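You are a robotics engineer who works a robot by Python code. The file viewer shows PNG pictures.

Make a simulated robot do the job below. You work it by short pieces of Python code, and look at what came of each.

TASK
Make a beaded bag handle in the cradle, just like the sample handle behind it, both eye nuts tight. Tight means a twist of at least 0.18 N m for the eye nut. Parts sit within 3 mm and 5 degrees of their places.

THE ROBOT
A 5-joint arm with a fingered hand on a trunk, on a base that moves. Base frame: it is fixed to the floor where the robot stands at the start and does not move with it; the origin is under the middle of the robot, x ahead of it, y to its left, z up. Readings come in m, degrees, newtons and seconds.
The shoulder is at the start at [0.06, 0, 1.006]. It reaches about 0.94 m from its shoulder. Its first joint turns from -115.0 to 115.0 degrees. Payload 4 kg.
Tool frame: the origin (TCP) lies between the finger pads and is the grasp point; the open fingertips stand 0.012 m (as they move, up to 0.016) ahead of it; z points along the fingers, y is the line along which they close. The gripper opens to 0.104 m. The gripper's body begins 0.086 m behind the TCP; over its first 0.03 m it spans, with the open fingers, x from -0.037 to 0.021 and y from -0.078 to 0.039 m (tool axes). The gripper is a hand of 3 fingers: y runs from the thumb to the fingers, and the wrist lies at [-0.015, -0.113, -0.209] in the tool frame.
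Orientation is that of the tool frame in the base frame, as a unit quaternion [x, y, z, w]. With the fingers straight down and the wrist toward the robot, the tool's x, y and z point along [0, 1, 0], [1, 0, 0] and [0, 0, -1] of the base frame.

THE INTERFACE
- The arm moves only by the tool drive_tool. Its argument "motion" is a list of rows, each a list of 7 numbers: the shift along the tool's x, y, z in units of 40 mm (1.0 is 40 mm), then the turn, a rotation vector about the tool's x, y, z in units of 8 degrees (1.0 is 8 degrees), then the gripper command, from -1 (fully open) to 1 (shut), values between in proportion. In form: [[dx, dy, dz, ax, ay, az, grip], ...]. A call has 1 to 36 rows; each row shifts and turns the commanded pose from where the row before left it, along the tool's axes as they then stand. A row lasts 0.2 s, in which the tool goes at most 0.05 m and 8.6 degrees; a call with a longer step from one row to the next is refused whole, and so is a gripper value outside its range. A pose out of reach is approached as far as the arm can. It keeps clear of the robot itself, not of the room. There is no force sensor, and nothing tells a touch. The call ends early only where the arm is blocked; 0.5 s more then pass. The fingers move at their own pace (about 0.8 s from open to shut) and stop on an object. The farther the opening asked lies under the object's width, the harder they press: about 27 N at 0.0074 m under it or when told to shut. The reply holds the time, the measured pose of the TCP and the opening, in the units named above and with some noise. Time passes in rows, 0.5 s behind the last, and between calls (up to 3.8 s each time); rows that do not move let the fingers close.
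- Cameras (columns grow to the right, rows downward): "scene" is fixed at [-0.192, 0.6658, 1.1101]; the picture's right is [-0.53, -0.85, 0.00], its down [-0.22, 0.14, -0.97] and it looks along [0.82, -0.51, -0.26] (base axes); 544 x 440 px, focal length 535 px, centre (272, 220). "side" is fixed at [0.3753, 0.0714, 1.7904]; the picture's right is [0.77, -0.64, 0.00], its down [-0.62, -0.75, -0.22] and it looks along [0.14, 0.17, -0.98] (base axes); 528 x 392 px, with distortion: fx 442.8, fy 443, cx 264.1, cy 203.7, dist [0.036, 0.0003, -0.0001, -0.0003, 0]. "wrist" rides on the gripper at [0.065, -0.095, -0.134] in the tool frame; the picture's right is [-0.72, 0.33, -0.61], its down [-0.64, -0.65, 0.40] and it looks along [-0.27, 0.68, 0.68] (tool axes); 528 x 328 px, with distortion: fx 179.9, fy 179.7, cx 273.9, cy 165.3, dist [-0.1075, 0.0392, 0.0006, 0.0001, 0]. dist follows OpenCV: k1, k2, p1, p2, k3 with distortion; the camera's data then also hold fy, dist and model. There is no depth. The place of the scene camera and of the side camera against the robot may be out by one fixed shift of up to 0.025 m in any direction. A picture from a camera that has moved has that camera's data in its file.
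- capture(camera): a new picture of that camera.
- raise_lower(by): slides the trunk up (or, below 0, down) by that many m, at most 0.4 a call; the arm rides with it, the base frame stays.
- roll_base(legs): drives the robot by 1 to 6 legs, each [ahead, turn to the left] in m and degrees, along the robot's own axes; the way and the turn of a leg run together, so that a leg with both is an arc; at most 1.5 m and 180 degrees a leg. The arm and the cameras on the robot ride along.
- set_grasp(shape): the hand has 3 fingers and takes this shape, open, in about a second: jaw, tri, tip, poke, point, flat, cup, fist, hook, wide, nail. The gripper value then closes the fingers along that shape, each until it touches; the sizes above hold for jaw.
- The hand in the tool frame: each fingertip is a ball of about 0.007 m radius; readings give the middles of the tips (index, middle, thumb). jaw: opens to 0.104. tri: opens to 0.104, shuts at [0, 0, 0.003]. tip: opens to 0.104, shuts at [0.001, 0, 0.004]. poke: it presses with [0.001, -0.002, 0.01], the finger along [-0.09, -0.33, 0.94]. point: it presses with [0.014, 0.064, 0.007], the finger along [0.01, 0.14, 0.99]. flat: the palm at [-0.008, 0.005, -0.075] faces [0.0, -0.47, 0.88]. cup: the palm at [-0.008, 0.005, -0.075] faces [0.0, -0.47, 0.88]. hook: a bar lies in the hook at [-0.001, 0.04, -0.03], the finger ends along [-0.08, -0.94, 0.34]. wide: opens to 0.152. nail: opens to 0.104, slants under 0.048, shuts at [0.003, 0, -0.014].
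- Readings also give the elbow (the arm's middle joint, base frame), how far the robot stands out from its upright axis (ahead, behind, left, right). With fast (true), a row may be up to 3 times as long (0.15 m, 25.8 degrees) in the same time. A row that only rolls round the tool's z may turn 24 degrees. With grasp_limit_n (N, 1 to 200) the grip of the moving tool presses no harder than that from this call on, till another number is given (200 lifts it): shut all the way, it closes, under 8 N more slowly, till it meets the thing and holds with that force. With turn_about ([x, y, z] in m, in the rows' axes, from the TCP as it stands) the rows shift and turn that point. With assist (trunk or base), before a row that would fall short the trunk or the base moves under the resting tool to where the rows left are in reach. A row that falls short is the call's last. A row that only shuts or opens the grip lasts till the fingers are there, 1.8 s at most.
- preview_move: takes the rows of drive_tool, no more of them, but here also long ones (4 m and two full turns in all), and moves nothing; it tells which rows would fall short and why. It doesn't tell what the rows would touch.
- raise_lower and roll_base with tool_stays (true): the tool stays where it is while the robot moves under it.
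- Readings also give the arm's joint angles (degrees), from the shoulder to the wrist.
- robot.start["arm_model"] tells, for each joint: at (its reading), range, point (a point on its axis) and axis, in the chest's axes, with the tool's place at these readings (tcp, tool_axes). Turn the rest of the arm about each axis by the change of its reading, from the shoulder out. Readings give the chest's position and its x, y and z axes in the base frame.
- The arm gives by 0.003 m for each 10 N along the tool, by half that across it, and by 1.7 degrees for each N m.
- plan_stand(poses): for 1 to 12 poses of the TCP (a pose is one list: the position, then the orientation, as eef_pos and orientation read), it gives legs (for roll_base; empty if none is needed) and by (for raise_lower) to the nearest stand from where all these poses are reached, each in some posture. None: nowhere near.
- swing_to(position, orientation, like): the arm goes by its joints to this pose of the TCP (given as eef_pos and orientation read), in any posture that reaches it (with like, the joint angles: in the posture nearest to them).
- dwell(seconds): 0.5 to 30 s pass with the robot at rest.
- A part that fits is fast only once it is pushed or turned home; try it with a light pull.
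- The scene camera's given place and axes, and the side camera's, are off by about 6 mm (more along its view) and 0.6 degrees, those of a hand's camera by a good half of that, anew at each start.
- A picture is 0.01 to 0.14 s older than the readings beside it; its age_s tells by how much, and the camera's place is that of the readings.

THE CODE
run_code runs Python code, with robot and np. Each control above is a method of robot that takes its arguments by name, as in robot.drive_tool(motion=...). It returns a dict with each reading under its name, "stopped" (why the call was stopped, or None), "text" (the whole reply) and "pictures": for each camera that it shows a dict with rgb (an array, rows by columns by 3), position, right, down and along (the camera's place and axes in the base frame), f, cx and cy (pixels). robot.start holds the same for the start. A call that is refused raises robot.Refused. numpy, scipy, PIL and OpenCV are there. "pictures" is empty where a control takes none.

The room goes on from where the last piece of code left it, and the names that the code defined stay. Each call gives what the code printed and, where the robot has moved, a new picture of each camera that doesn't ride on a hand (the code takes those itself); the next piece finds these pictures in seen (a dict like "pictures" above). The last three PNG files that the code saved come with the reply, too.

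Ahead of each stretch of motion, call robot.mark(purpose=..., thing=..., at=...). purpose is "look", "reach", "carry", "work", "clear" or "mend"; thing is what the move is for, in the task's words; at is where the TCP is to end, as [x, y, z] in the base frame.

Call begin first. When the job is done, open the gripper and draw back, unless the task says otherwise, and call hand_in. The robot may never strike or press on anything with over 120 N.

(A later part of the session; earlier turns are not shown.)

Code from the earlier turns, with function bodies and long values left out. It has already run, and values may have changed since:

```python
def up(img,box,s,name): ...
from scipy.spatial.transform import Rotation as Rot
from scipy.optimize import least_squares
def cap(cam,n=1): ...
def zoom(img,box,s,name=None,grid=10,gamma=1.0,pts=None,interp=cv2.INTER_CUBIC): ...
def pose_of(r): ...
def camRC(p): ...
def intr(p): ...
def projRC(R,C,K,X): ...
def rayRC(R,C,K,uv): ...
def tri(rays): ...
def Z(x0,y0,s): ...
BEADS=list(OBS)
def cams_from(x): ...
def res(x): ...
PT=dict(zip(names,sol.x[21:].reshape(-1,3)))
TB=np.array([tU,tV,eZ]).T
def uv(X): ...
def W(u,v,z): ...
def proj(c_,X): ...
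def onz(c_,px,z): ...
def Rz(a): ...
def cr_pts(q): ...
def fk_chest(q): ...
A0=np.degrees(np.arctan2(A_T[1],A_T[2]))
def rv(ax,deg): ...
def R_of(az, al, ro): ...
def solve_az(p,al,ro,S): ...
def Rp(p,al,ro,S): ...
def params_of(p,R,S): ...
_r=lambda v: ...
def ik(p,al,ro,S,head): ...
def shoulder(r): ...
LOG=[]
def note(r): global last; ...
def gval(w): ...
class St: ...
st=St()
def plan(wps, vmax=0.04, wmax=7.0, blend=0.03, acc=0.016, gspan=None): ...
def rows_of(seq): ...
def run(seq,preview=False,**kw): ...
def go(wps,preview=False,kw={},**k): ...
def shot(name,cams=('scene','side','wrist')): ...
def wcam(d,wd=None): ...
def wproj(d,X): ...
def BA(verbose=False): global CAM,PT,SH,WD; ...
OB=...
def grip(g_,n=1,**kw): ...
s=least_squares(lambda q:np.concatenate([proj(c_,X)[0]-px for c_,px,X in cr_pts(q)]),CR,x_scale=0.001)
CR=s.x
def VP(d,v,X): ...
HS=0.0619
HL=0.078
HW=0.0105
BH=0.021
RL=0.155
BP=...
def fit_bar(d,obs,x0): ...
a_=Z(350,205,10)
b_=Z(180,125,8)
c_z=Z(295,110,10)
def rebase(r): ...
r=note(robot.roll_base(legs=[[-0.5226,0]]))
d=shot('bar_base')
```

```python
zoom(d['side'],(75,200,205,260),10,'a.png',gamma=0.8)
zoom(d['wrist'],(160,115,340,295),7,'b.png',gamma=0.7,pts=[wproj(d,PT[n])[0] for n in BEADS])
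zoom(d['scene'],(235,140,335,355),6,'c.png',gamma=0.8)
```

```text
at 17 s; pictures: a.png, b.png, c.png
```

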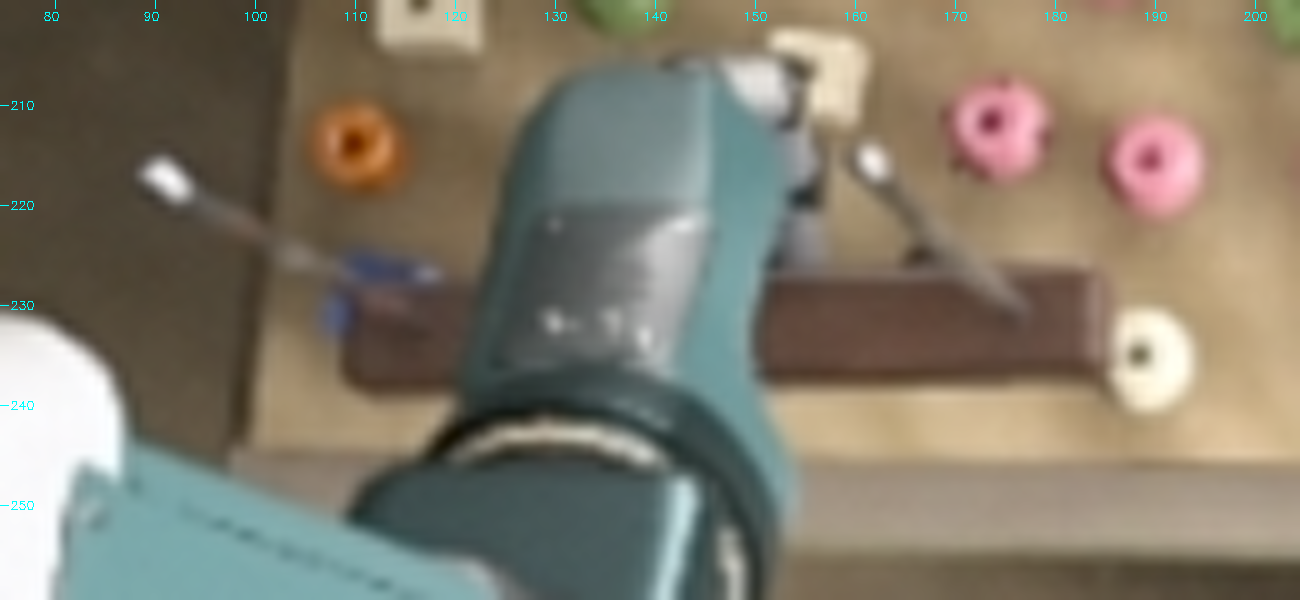

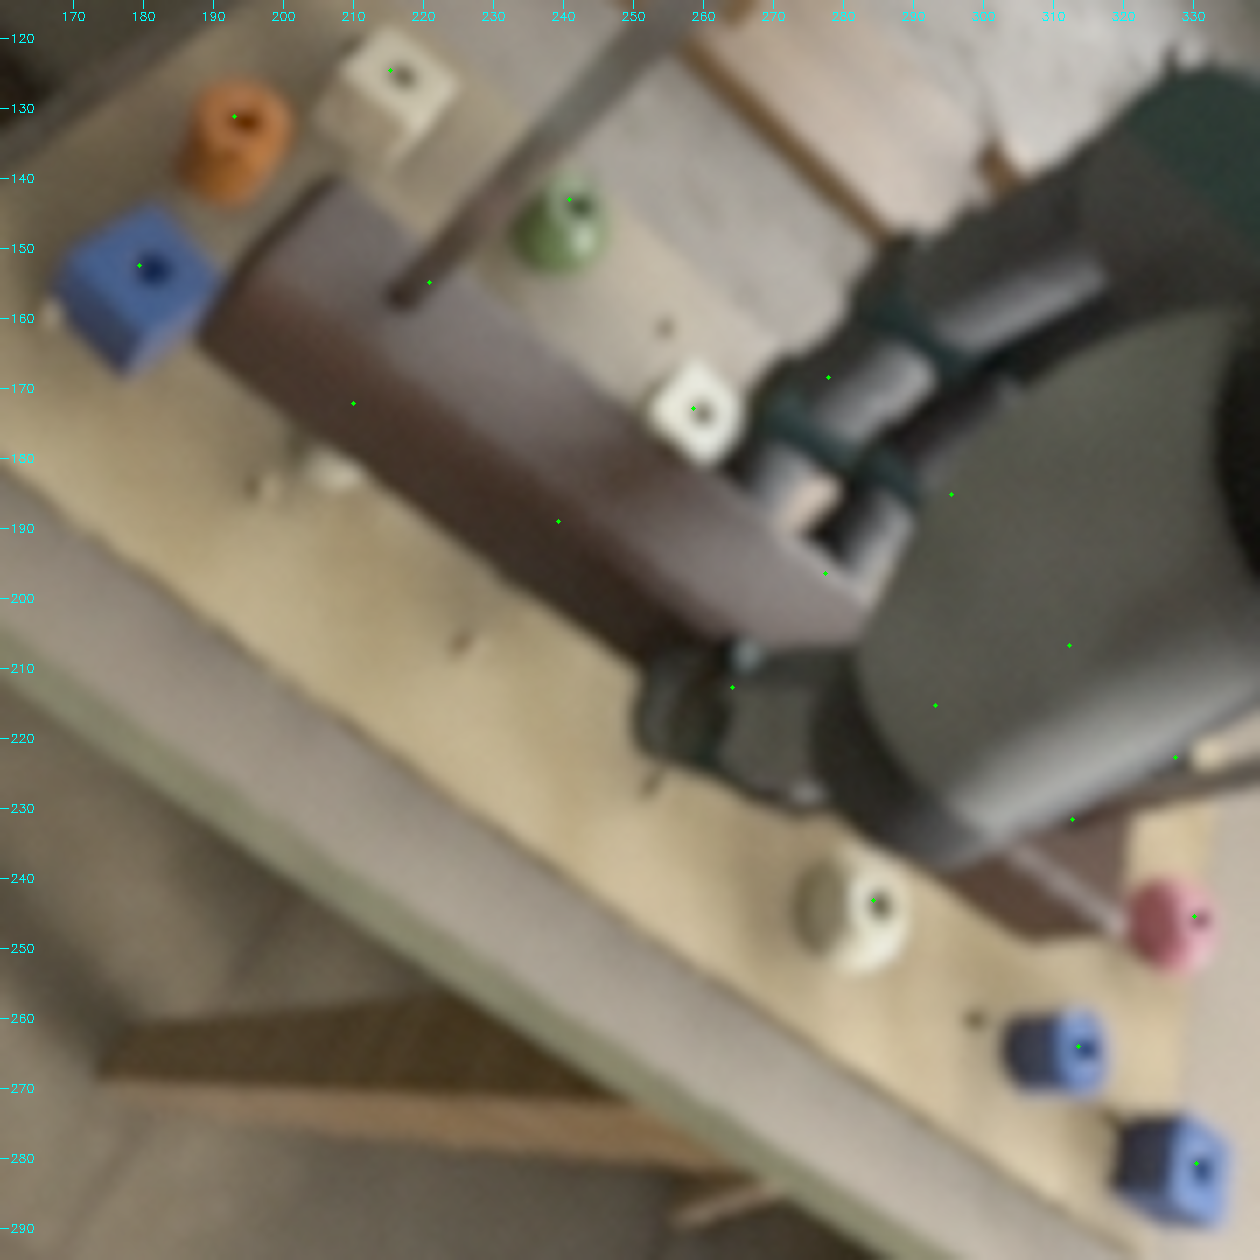

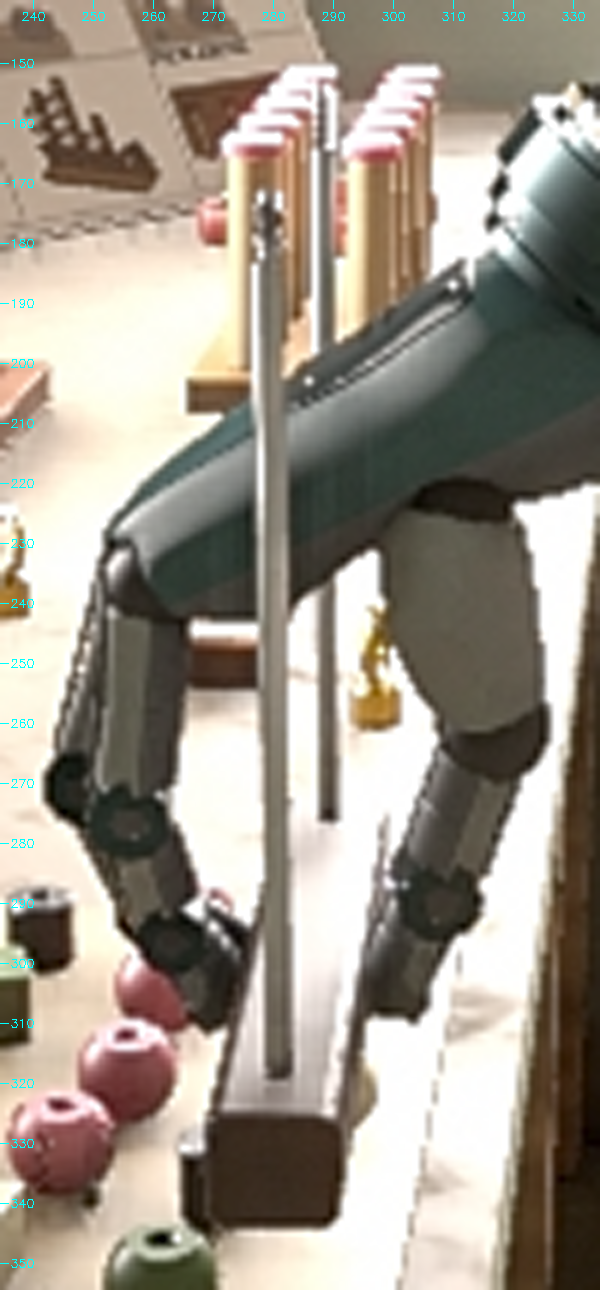

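```python
a_=Z(75,200,10);b_=Z(160,115,7);c_z=Z(235,140,6)
for n,px in dict(ccube1=(402,76),orange1=(246,121),bcube1=(152,269),green1=(580,205),ccube2=(702,412),cround=(881,905),pinkD=(1201,918),bbar=(1085,1049),bcube2=(1202,1169)).items(): OB.append((n,'bar_base',np.array(b_(*px)),0.35))
BA(True)
s=least_squares(lambda q:np.concatenate([proj(c_,X)[0]-px for c_,px,X in cr_pts(q)]),CR,x_scale=0.001); CR=s.x; print(np.round(CR,4))
HW=0.011; BP.update(lnb=(-HL,-HW,-BH),rnb=(HL,-HW,-BH),lfb=(-HL,HW,-BH),lft=(-HL,HW,0),lnt=(-HL,-HW,0),rnt=(HL,-HW,0))
xb=fit_bar(d,[('side','b1',a_(418,322),.8),('side','b2',a_(1018,306),.5),('side','t1',a_(152,172),.7),('side','t2',a_(868,153),.5),('wrist','b1',b_(401,298),.7),
 ('scene','b1',c_z(278,1076),.4),('scene','b2',c_z(328,821),.5),('scene','t1',c_z(267,193),.5),('scene','t2',c_z(322,80),.6),('wrist','lnb',b_(195,342),1),('wrist','rnb',b_(1030,942),1),('scene','lfb',c_z(209,1225),.5),('scene','lnb',c_z(338,1229),.5),('scene','lft',c_z(208,1112),.5),('scene','lnt',c_z(341,1116),.5)],np.r_[0.0,0.458,0.865,0,0,0])
print(uv(pose_of(last)[0]),uv(st.p),uv(SH[1]['bar_base'][0]))
```

```text
cost 20.4 [ 0.0134  0.0051 -0.0012 -0.0006  0.0001 -0.0011 -0.0057  0.009  -0.0009
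  0.0011 -0.0007  0.0009  0.0027 -0.0009  0.0002  0.0016 -0.0015  0.0003
  0.0021  0.0039  0.0015]
bar_hi {'h1': [-0.0, -0.1], 'h2': [-0.4, -0.3], 'h3': [-0.0, -0.1], 'h4': [0.0, -0.0], 'rod2base': [0.0, 0.2], 'rod1base': [0.2, -0.1], 'rod1tip': [0.5, -0.3]}
bar_lo {'rod1base': [-0.2, 0.1], 'h2': [1.0, 0.6], 'h3': [0.4, 0.7]}
bar_base {'ccube1': [-0.1, -0.1], 'orange1': [-0.1, -0.0], 'bcube1': [-0.0, 0.1], 'green1': [-0.1, -0.1], 'ccube2': [0.0, 0.0], 'cround': [0.0, -0.1], 'pinkD': [-0.1, 0.2], 'bbar': [0.0, 0.1], 'bcube2': [0.0, -0.2]}
('start', 1, 'side') [-0.   0.6]
('start', 2, 'side') [-1.3  0.1]
('start', 0, 'side') [0.5 0.3]
('start', 0, 'scene') [-1.4  0.2]
('start', 2, 'scene') [-0.7 -0. ]
('bar_hi', 0, 'scene') [ 0.4 -0.3]
('bar_hi', 2, 'scene') [-0.4 -0.3]
('bar_hi', 0, 'side') [-0.1 -0.3]
('bar_hi', 2, 'side') [ 1.  -0.6]
('bar_lo', 0, 'scene') [0.5 0.3]
('bar_lo', 2, 'scene') [0.  0.5]
[-0.0088  0.666   0.0019  0.0805  0.0127  0.0094  0.8045  0.7907  0.0407
  0.0996  0.0343  0.78  ]
[-0.0051  0.4579  0.8626] [-1.15  0.41  2.77] [ 1.4  1.   0.6  1.4 -0.2  0.3 -1.9  0.3 -0.2  0.8  0.4 -1.3 -0.9 -0.4
  0.3 -0.8 -0.8  1.9 -1.3  1.4 -1.4  0.1 -0.1 -0.1 -0.3 -0.1 -0.4  0.
 -1.6 -0.1]
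[-0.00521872  0.45705712  0.8582    ] [-0.00521872  0.45705712  0.8582    ] [-0.00579407  0.45695107  0.85809035]
at 17 s; pictures: none, as the robot has not moved
```

```python
robot.mark(purpose='carry',thing='core bar with the two rods',at=W(-0.0095,0.665,0.808).tolist())
r=go([(W(-0.0085,0.65,0.858),A0+1,2.6,1.0,0.03),(W(-0.0095,0.665,0.832),A0+1.1,2.8,1.0)],vmax=0.03,acc=0.008)
d=shot('bar_hover')
zoom(d['side'],(85,110,215,175),10,'a.png',gamma=0.8)
zoom(d['wrist'],(170,115,350,275),7,'b.png',gamma=0.7)
zoom(d['scene'],(40,160,180,405),5,'c.png',gamma=0.8)
```

```text
t 20.5 uvz [-0.0064  0.6643  0.8314] open 0.0161 q [-90.4, 57.3, 0.0, 98.2, 0.0, -13.6, 2.5] stop None
  err mm [ 3.1 -0.7 -0.6] deg [-0.01 -0.34  0.27] rows 11 tips [[0.0059, 0.0165, 0.0044], [-0.0102, 0.0148, 0.0025], [0.0015, -0.0172, 0.0033]]
at 21 s; pictures: scene, side, a.png, b.png, c.png
```

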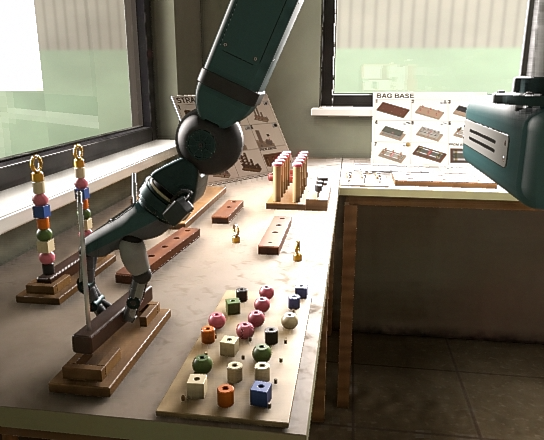

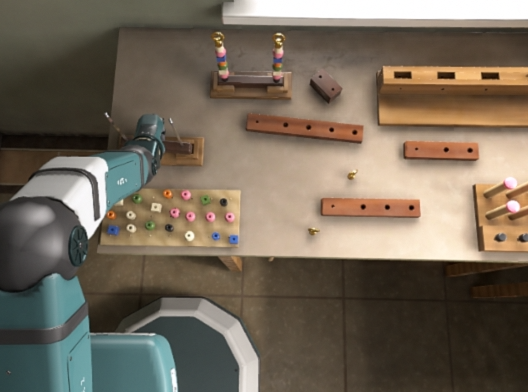

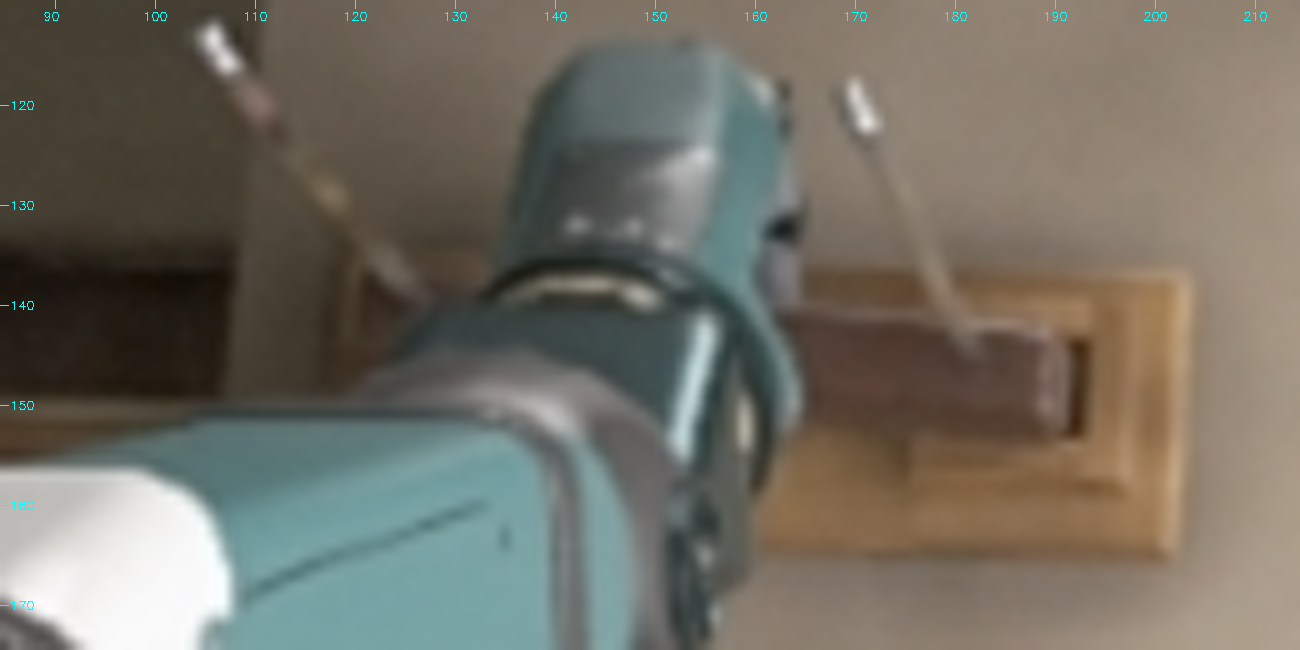

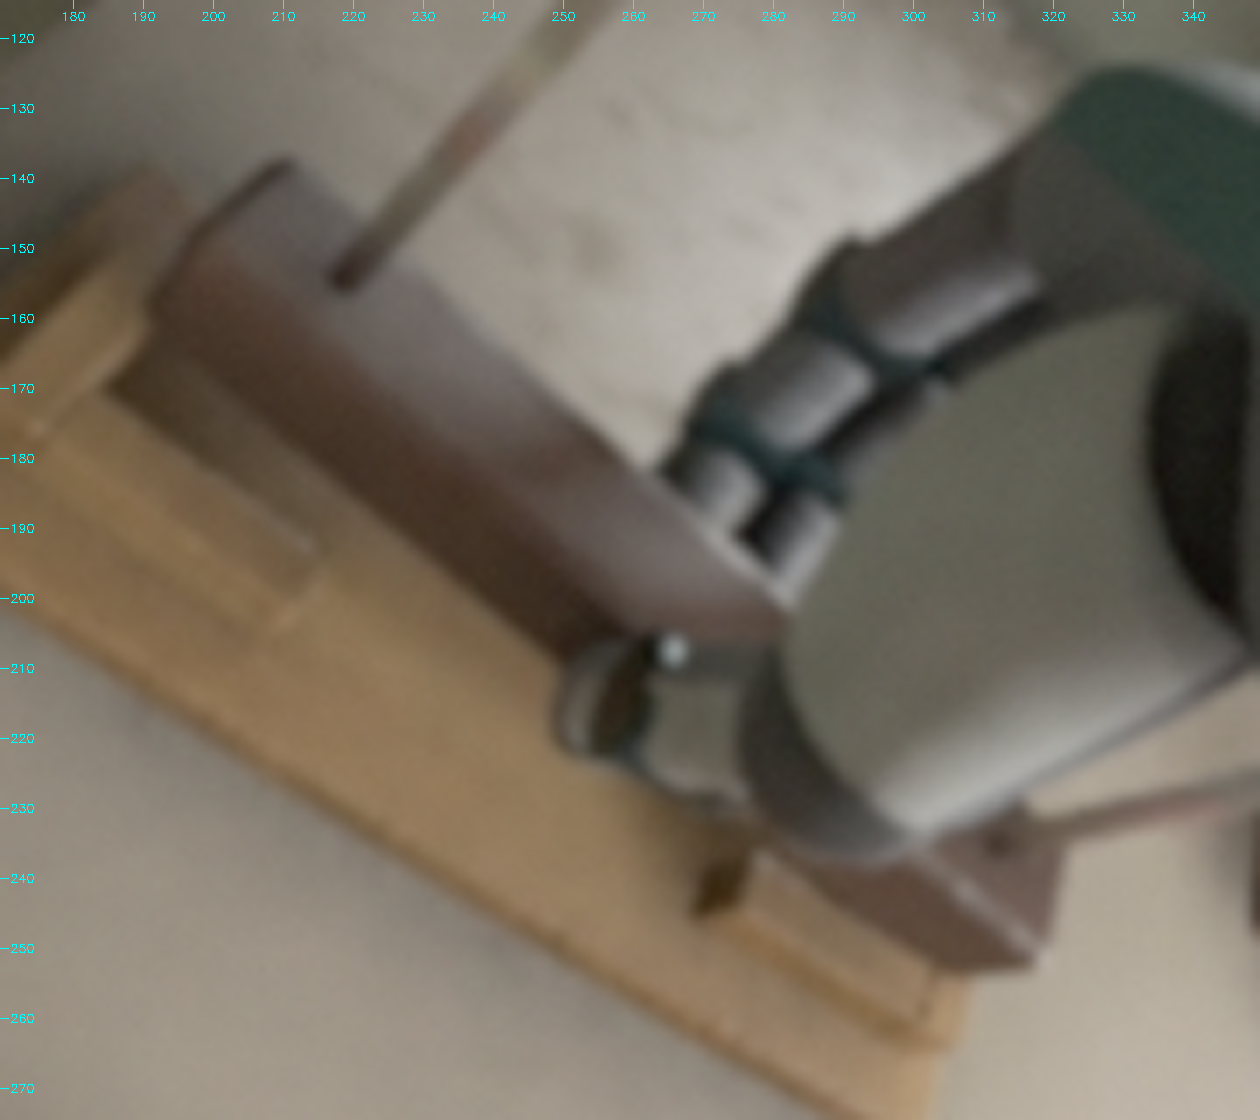

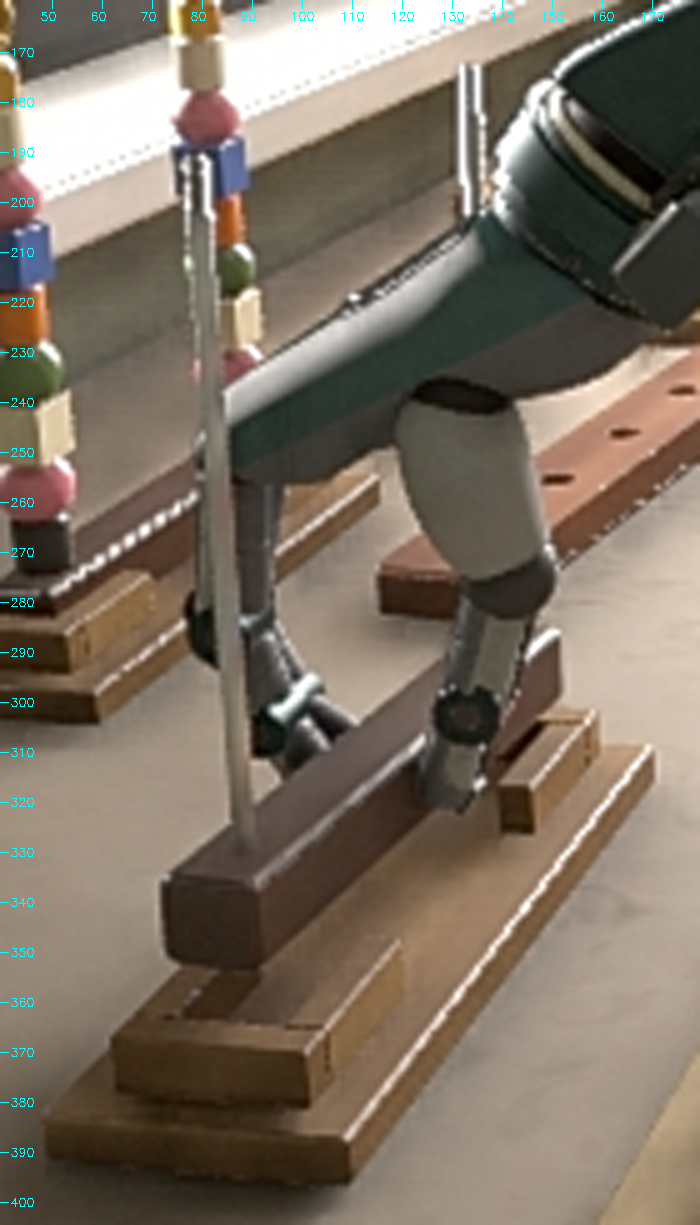

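```python
a_=Z(85,110,10);b_=Z(170,115,7);c_z=Z(40,160,5)
xb=fit_bar(d,[('side','b2',a_(974,350),.6),('side','t1',a_(207,33),.7),('side','t2',a_(851,88),.6),('wrist','b1',b_(343,281),.7),('wrist','b2',b_(1000,845),.7),
 ('scene','b1',c_z(245,846),.6),('scene','t1',c_z(196,156),.5),('scene','t2',c_z(469,66),.5),('wrist','lnb',b_(143,320),1.5),('wrist','rnb',b_(950,977),1.5),('scene','lfb',c_z(166,962),.5),('scene','lnb',c_z(260,971),.5),('scene','lft',c_z(161,877),.5),('scene','lnt',c_z(256,884),.5),('scene','rnt',c_z(559,630),.6),('scene','rnb',c_z(563,702),.6)],np.r_[0.0,0.665,0.836,0,0,0])
print(uv(pose_of(last)[0]),uv(st.p))
def fk(r):
    p,R=fk_chest(r['joint angles']); Ax=np.array(r['chest axes']).T
    return np.array(r['chest position'])+Ax@p, Ax@R
for r_ in LOG: print(np.round(uv(fk(r_)[0]-r_['eef_pos'])*1000,1), r_['chest position'], r_['chest axes'][0],r_['robot x, y, heading'])
```

```text
[-0.0094  0.6645  0.8358] [ 0.68  1.24 -3.46] [ 1.   2.1 -0.2  0.4 -0.   0.6 -0.3  1.6 -1.3  0.5  0.2  0.   0.3  0.
 -1.1 -0.3 -0.9  0.9 -0.5  0.5  0.3 -0.3 -0.4  0.7 -0.5 -1.7 -1.3 -0.1
 -0.7 -0.7 -1.  -0.5]
[-0.00644731  0.66432032  0.8314    ] [-0.0095  0.665   0.832 ]
[0.4 1.  0.8] [-0.0002, 0.0009, 1.1958] [1.0, 0.0, 0.0] [0.0028, -0.0016, 0.0]
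[-0.2  0.3  1.4] [0.4074, -0.2713, 1.1948] [0.7574, -0.653, 0.0008] [0.4089, -0.2746, -40.8]
[ 0.4 -0.6  0.5] [0.4079, -0.2717, 1.1948] [0.7566, -0.6539, 0.0] [0.4088, -0.2744, -40.8]
[0.6 0.1 0.5] [0.4079, -0.2718, 1.1928] [0.7566, -0.6539, 0.0001] [0.4088, -0.2744, -40.8]
[1.  0.7 0.8] [0.4079, -0.2718, 1.1927] [0.7566, -0.6539, 0.0] [0.4088, -0.2744, -40.8]
[-0.8  0.9 -1.5] [0.408, -0.2718, 1.1927] [0.7566, -0.6539, 0.0] [0.4088, -0.2744, -40.8]
[0.9 0.3 0.2] [0.004, 0.0748, 1.1937] [0.76, -0.65, 0.0012] [0.0063, 0.0719, -40.3]
[-0.2 -0.5  0.6] [0.0061, 0.0729, 1.194] [0.76, -0.6499, 0.0] [0.0068, 0.0715, -40.3]
at 21 s; pictures: none, as the robot has not moved
```

```python
S_new=shoulder(last); st.p=st.p+np.r_[(S_new-st.S)[:2],0]; st.S=S_new; st.R=Rp(st.p,st.al,st.ro,st.S)
r=go([(st.p+W(0.0006,0.0014,-0.006),A0+0.5,-1.3,1.0)],vmax=0.012,wmax=2.0,acc=0.005)
d=shot('bar_hover2')
def box_pts(c,Rm,h):
    return np.array([TB@(np.array(c)+Rm@np.array([i*h[0],j*h[1],k*h[2]])) for i in(-1,1) for j in(-1,1) for k in(-1,1)])
zoom(d['side'],(85,110,215,175),10,'a.png',gamma=0.8)
zoom(d['wrist'],(170,115,350,275),7,'b.png',gamma=0.7)
zoom(d['scene'],(55,280,175,390),10,'c.png',gamma=0.8)
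```

```text
t 21.7 uvz [-0.0059  0.6673  0.8271] open 0.0162 q [-90.5, 58.1, 0.0, 96.9, 0.0, -12.8, -1.3] stop None
  err mm [0.1 0.9 1.1] deg [0.24 0.09 0.04] rows 5 tips [[0.0059, 0.0151, 0.0039], [-0.0109, 0.0162, 0.0044], [-0.0018, -0.0171, 0.0025]]
at 22 s; pictures: scene, side, a.png, b.png, c.png
```

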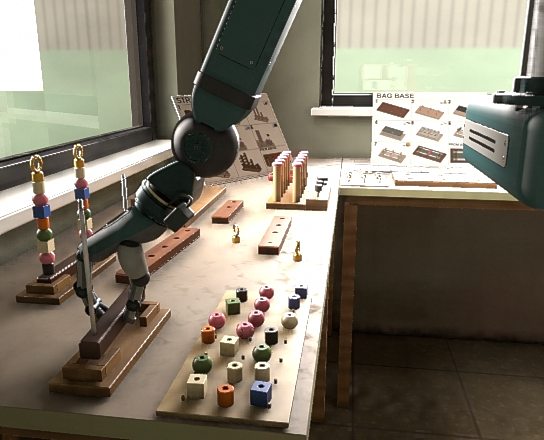

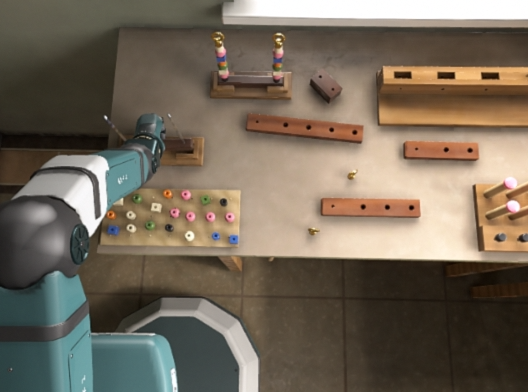

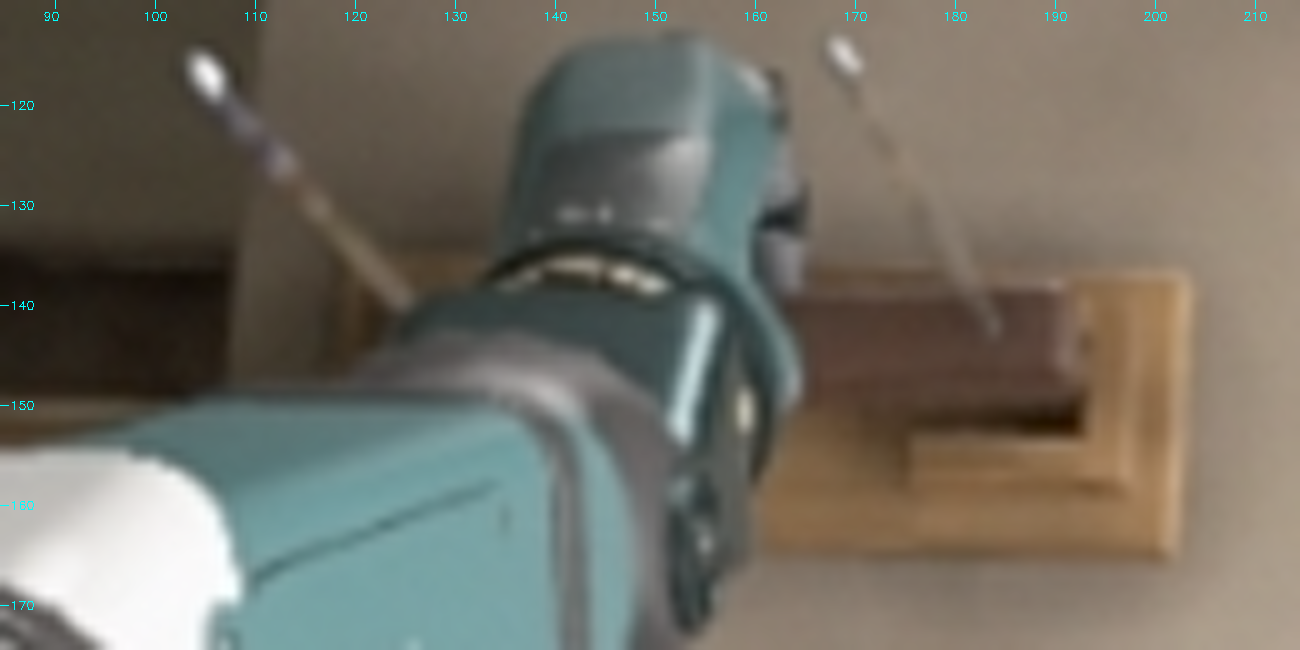

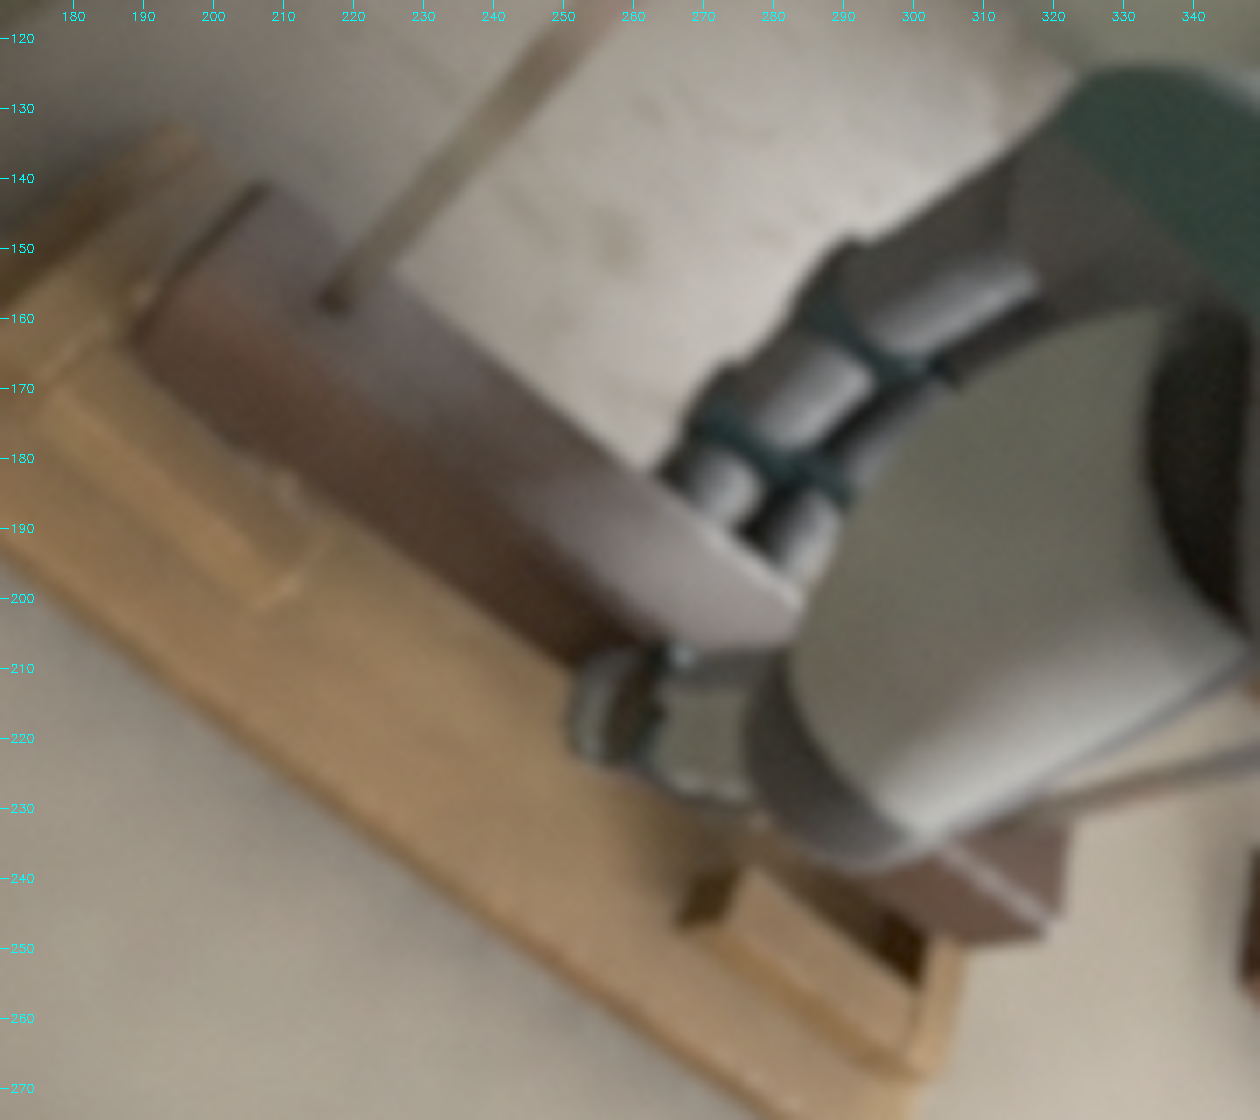

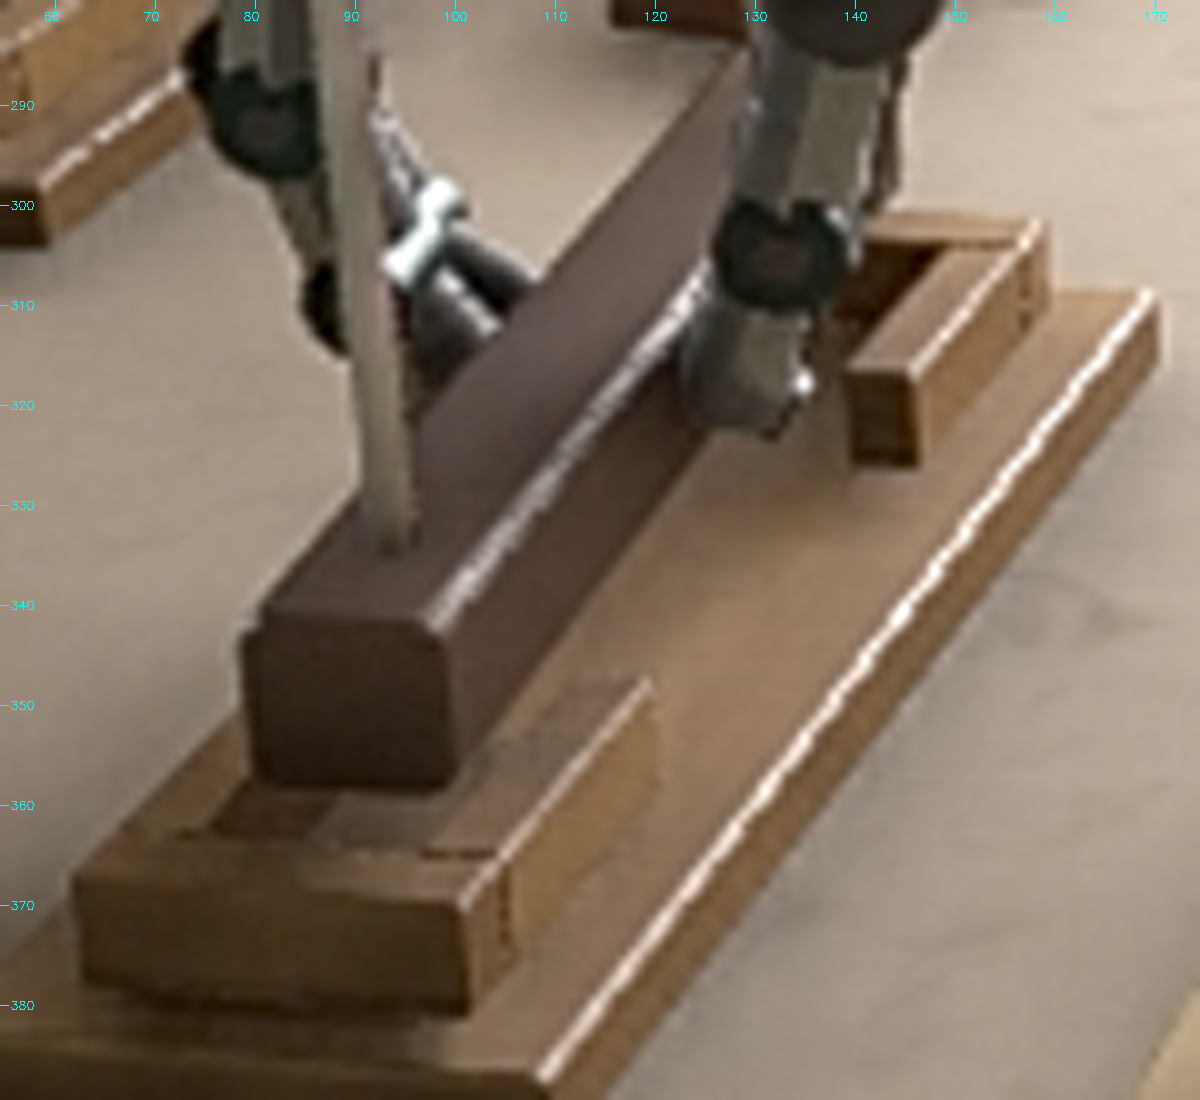

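```python
r=grip(1.0,n=2,grasp_limit_n=8)
d=shot('bar_hover3')
zoom(d['side'],(85,110,215,175),10,'a.png',gamma=0.8)
zoom(d['wrist'],(170,115,350,275),7,'b.png',gamma=0.7)
zoom(d['scene'],(55,280,175,390),10,'c.png',gamma=0.8)
```

```text
t 22.6 uvz [-0.0062  0.6669  0.8269] open 0.0161 q [-90.6, 58.1, 0.0, 97.0, 0.0, -12.9, -1.3] stop None
  err mm [-0.1  0.6  0.9] tips [[0.0059, 0.0151, 0.0039], [-0.0105, 0.0157, 0.004], [-0.0009, -0.0174, 0.0027]]
at 23 s; pictures: scene, side, a.png, b.png, c.png
```

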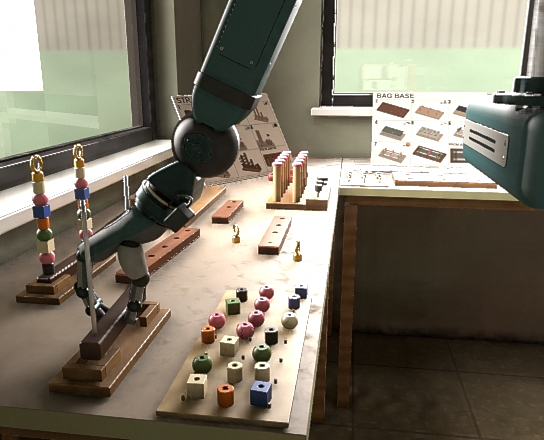

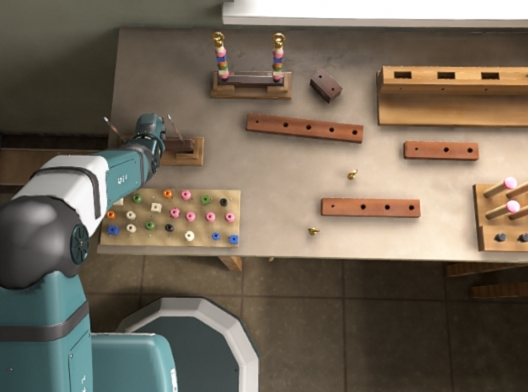

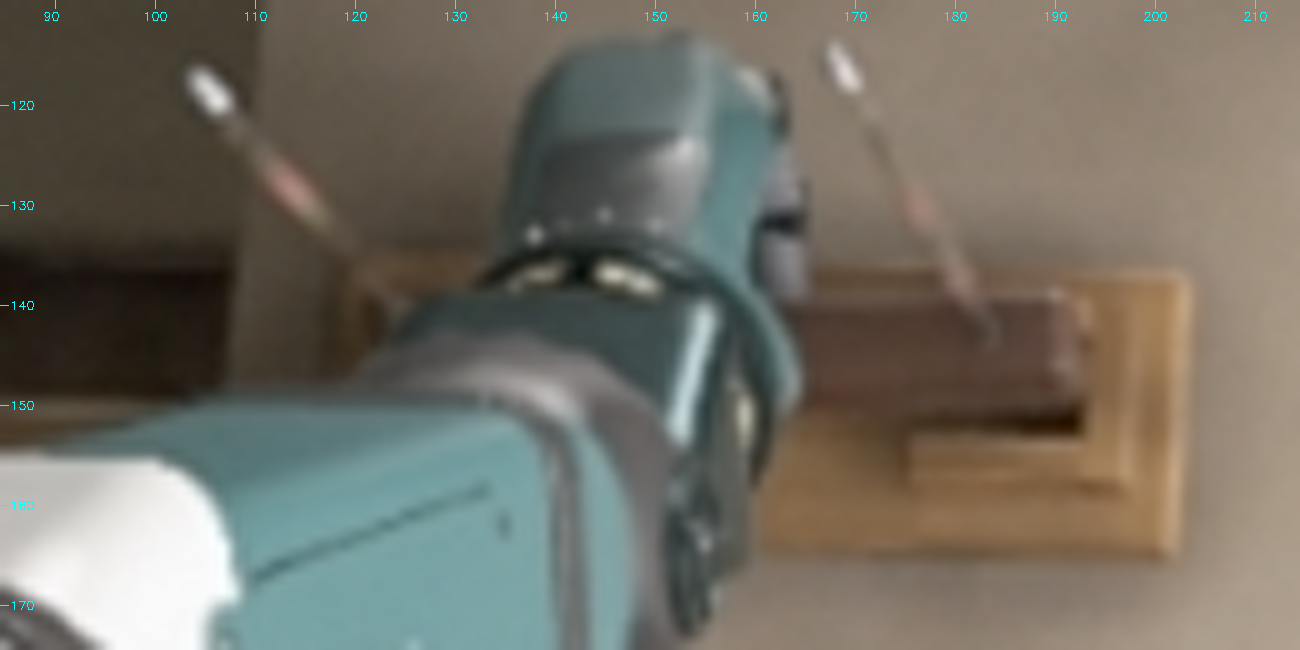

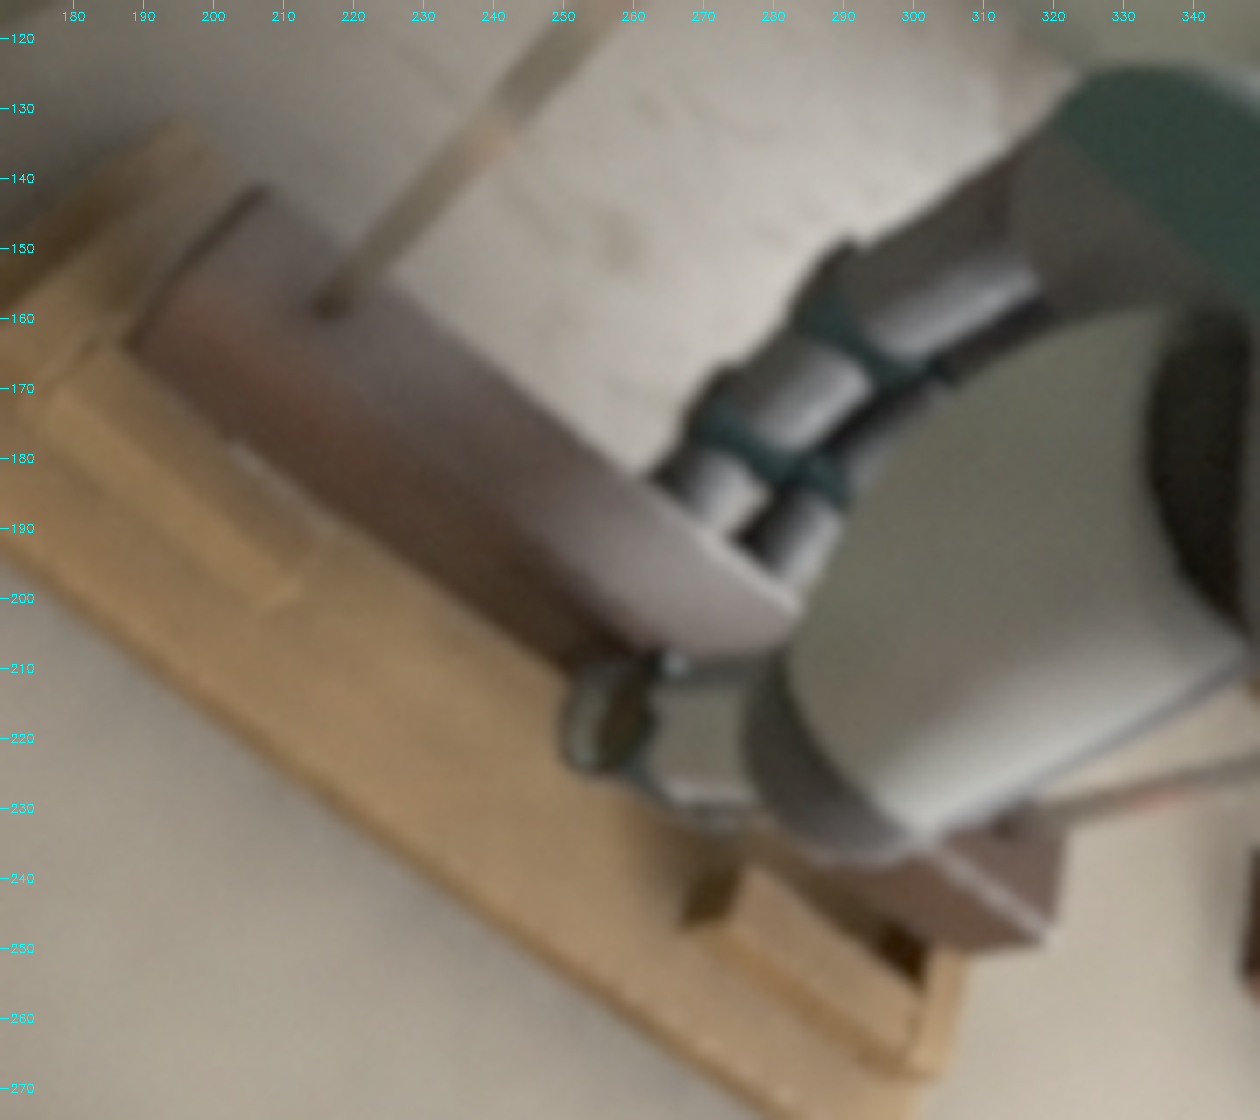

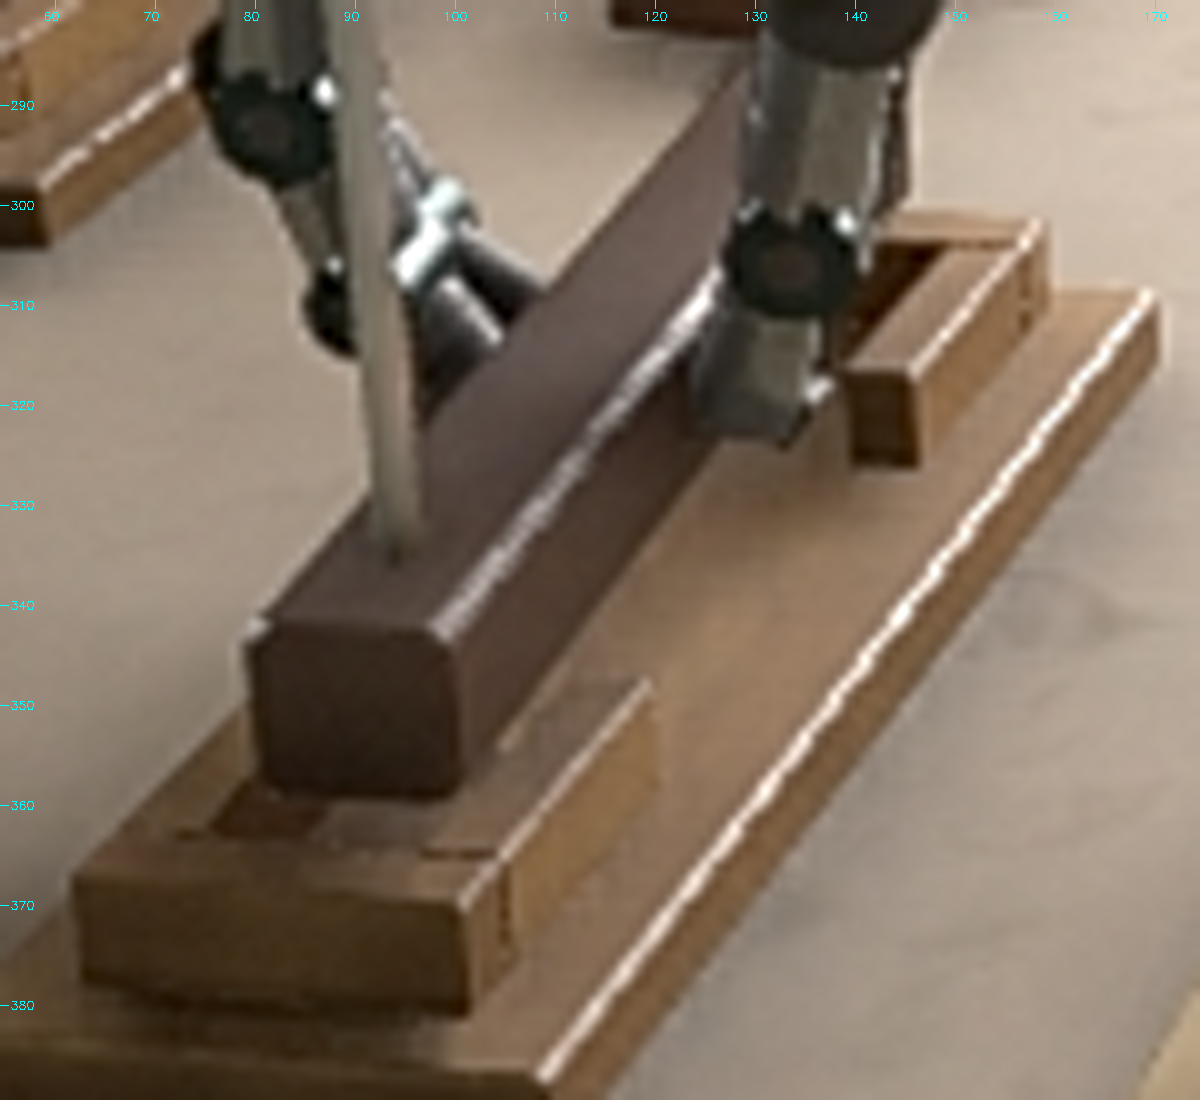

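```python
a_=Z(85,110,10);b_=Z(170,115,7);c_z=Z(55,280,10)
xb=fit_bar(d,[('side','b2',a_(990,338),.6),('side','t1',a_(198,76),.6),('side','t2',a_(836,48),.6),('wrist','b1',b_(325,308),.7),('wrist','b2',b_(1006,829),.7),
 ('scene','b1',c_z(399,548),.6),('wrist','lnb',b_(120,348),1.5),('wrist','rnb',b_(955,958),1.5),('scene','lfb',c_z(257,793),.5),('scene','lnb',c_z(466,803),.5),('scene','lft',c_z(246,624),.5),('scene','lnt',c_z(453,633),.5)],np.r_[0.0,0.665,0.836,0,0,0])
print(uv(pose_of(last)[0]),uv(st.p),CR[:3])
```

```text
[-0.0079  0.6664  0.8311] [ 0.5  -1.22  3.61] [ 0.2 -1.9 -1.3  0.1 -0.9 -0.1 -0.7  3.3 -2.5 -0.   0.6  0.4 -0.7  2.4
 -0.4  0.   1.  -0.6 -1.6 -0.5 -0.3 -1.2 -2.2 -1. ]
[-0.00618518  0.66692441  0.8269    ] [-0.00607273  0.66633843  0.826     ] [-0.00879455  0.6660247   0.00191865]
at 23 s; pictures: none, as the robot has not moved
```

```python
r=go([(st.p+W(-0.0005,-0.0002,-0.001),A0+0.3,2.6,1.0)],vmax=0.012,wmax=1.0,acc=0.008)
d=shot('bar_hover4')
zoom(d['side'],(85,110,215,175),10,'a.png',gamma=0.8)
zoom(d['wrist'],(170,115,350,275),7,'b.png',gamma=0.7)
zoom(d['scene'],(55,280,175,390),10,'c.png',gamma=0.8)
```

```text
t 23.9 uvz [-0.0081  0.6661  0.8256] open 0.0176 q [-90.4, 58.3, 0.0, 96.9, 0.0, -12.5, 2.6] stop None
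  err mm [-1.5 -0.1  0.6] deg [-0.02 -0.    0.02] rows 5 tips [[0.006, 0.0157, 0.0036], [-0.0105, 0.0157, 0.004], [-0.0009, -0.0174, 0.0027]]
at 24 s; pictures: scene, side, a.png, b.png, c.png
```

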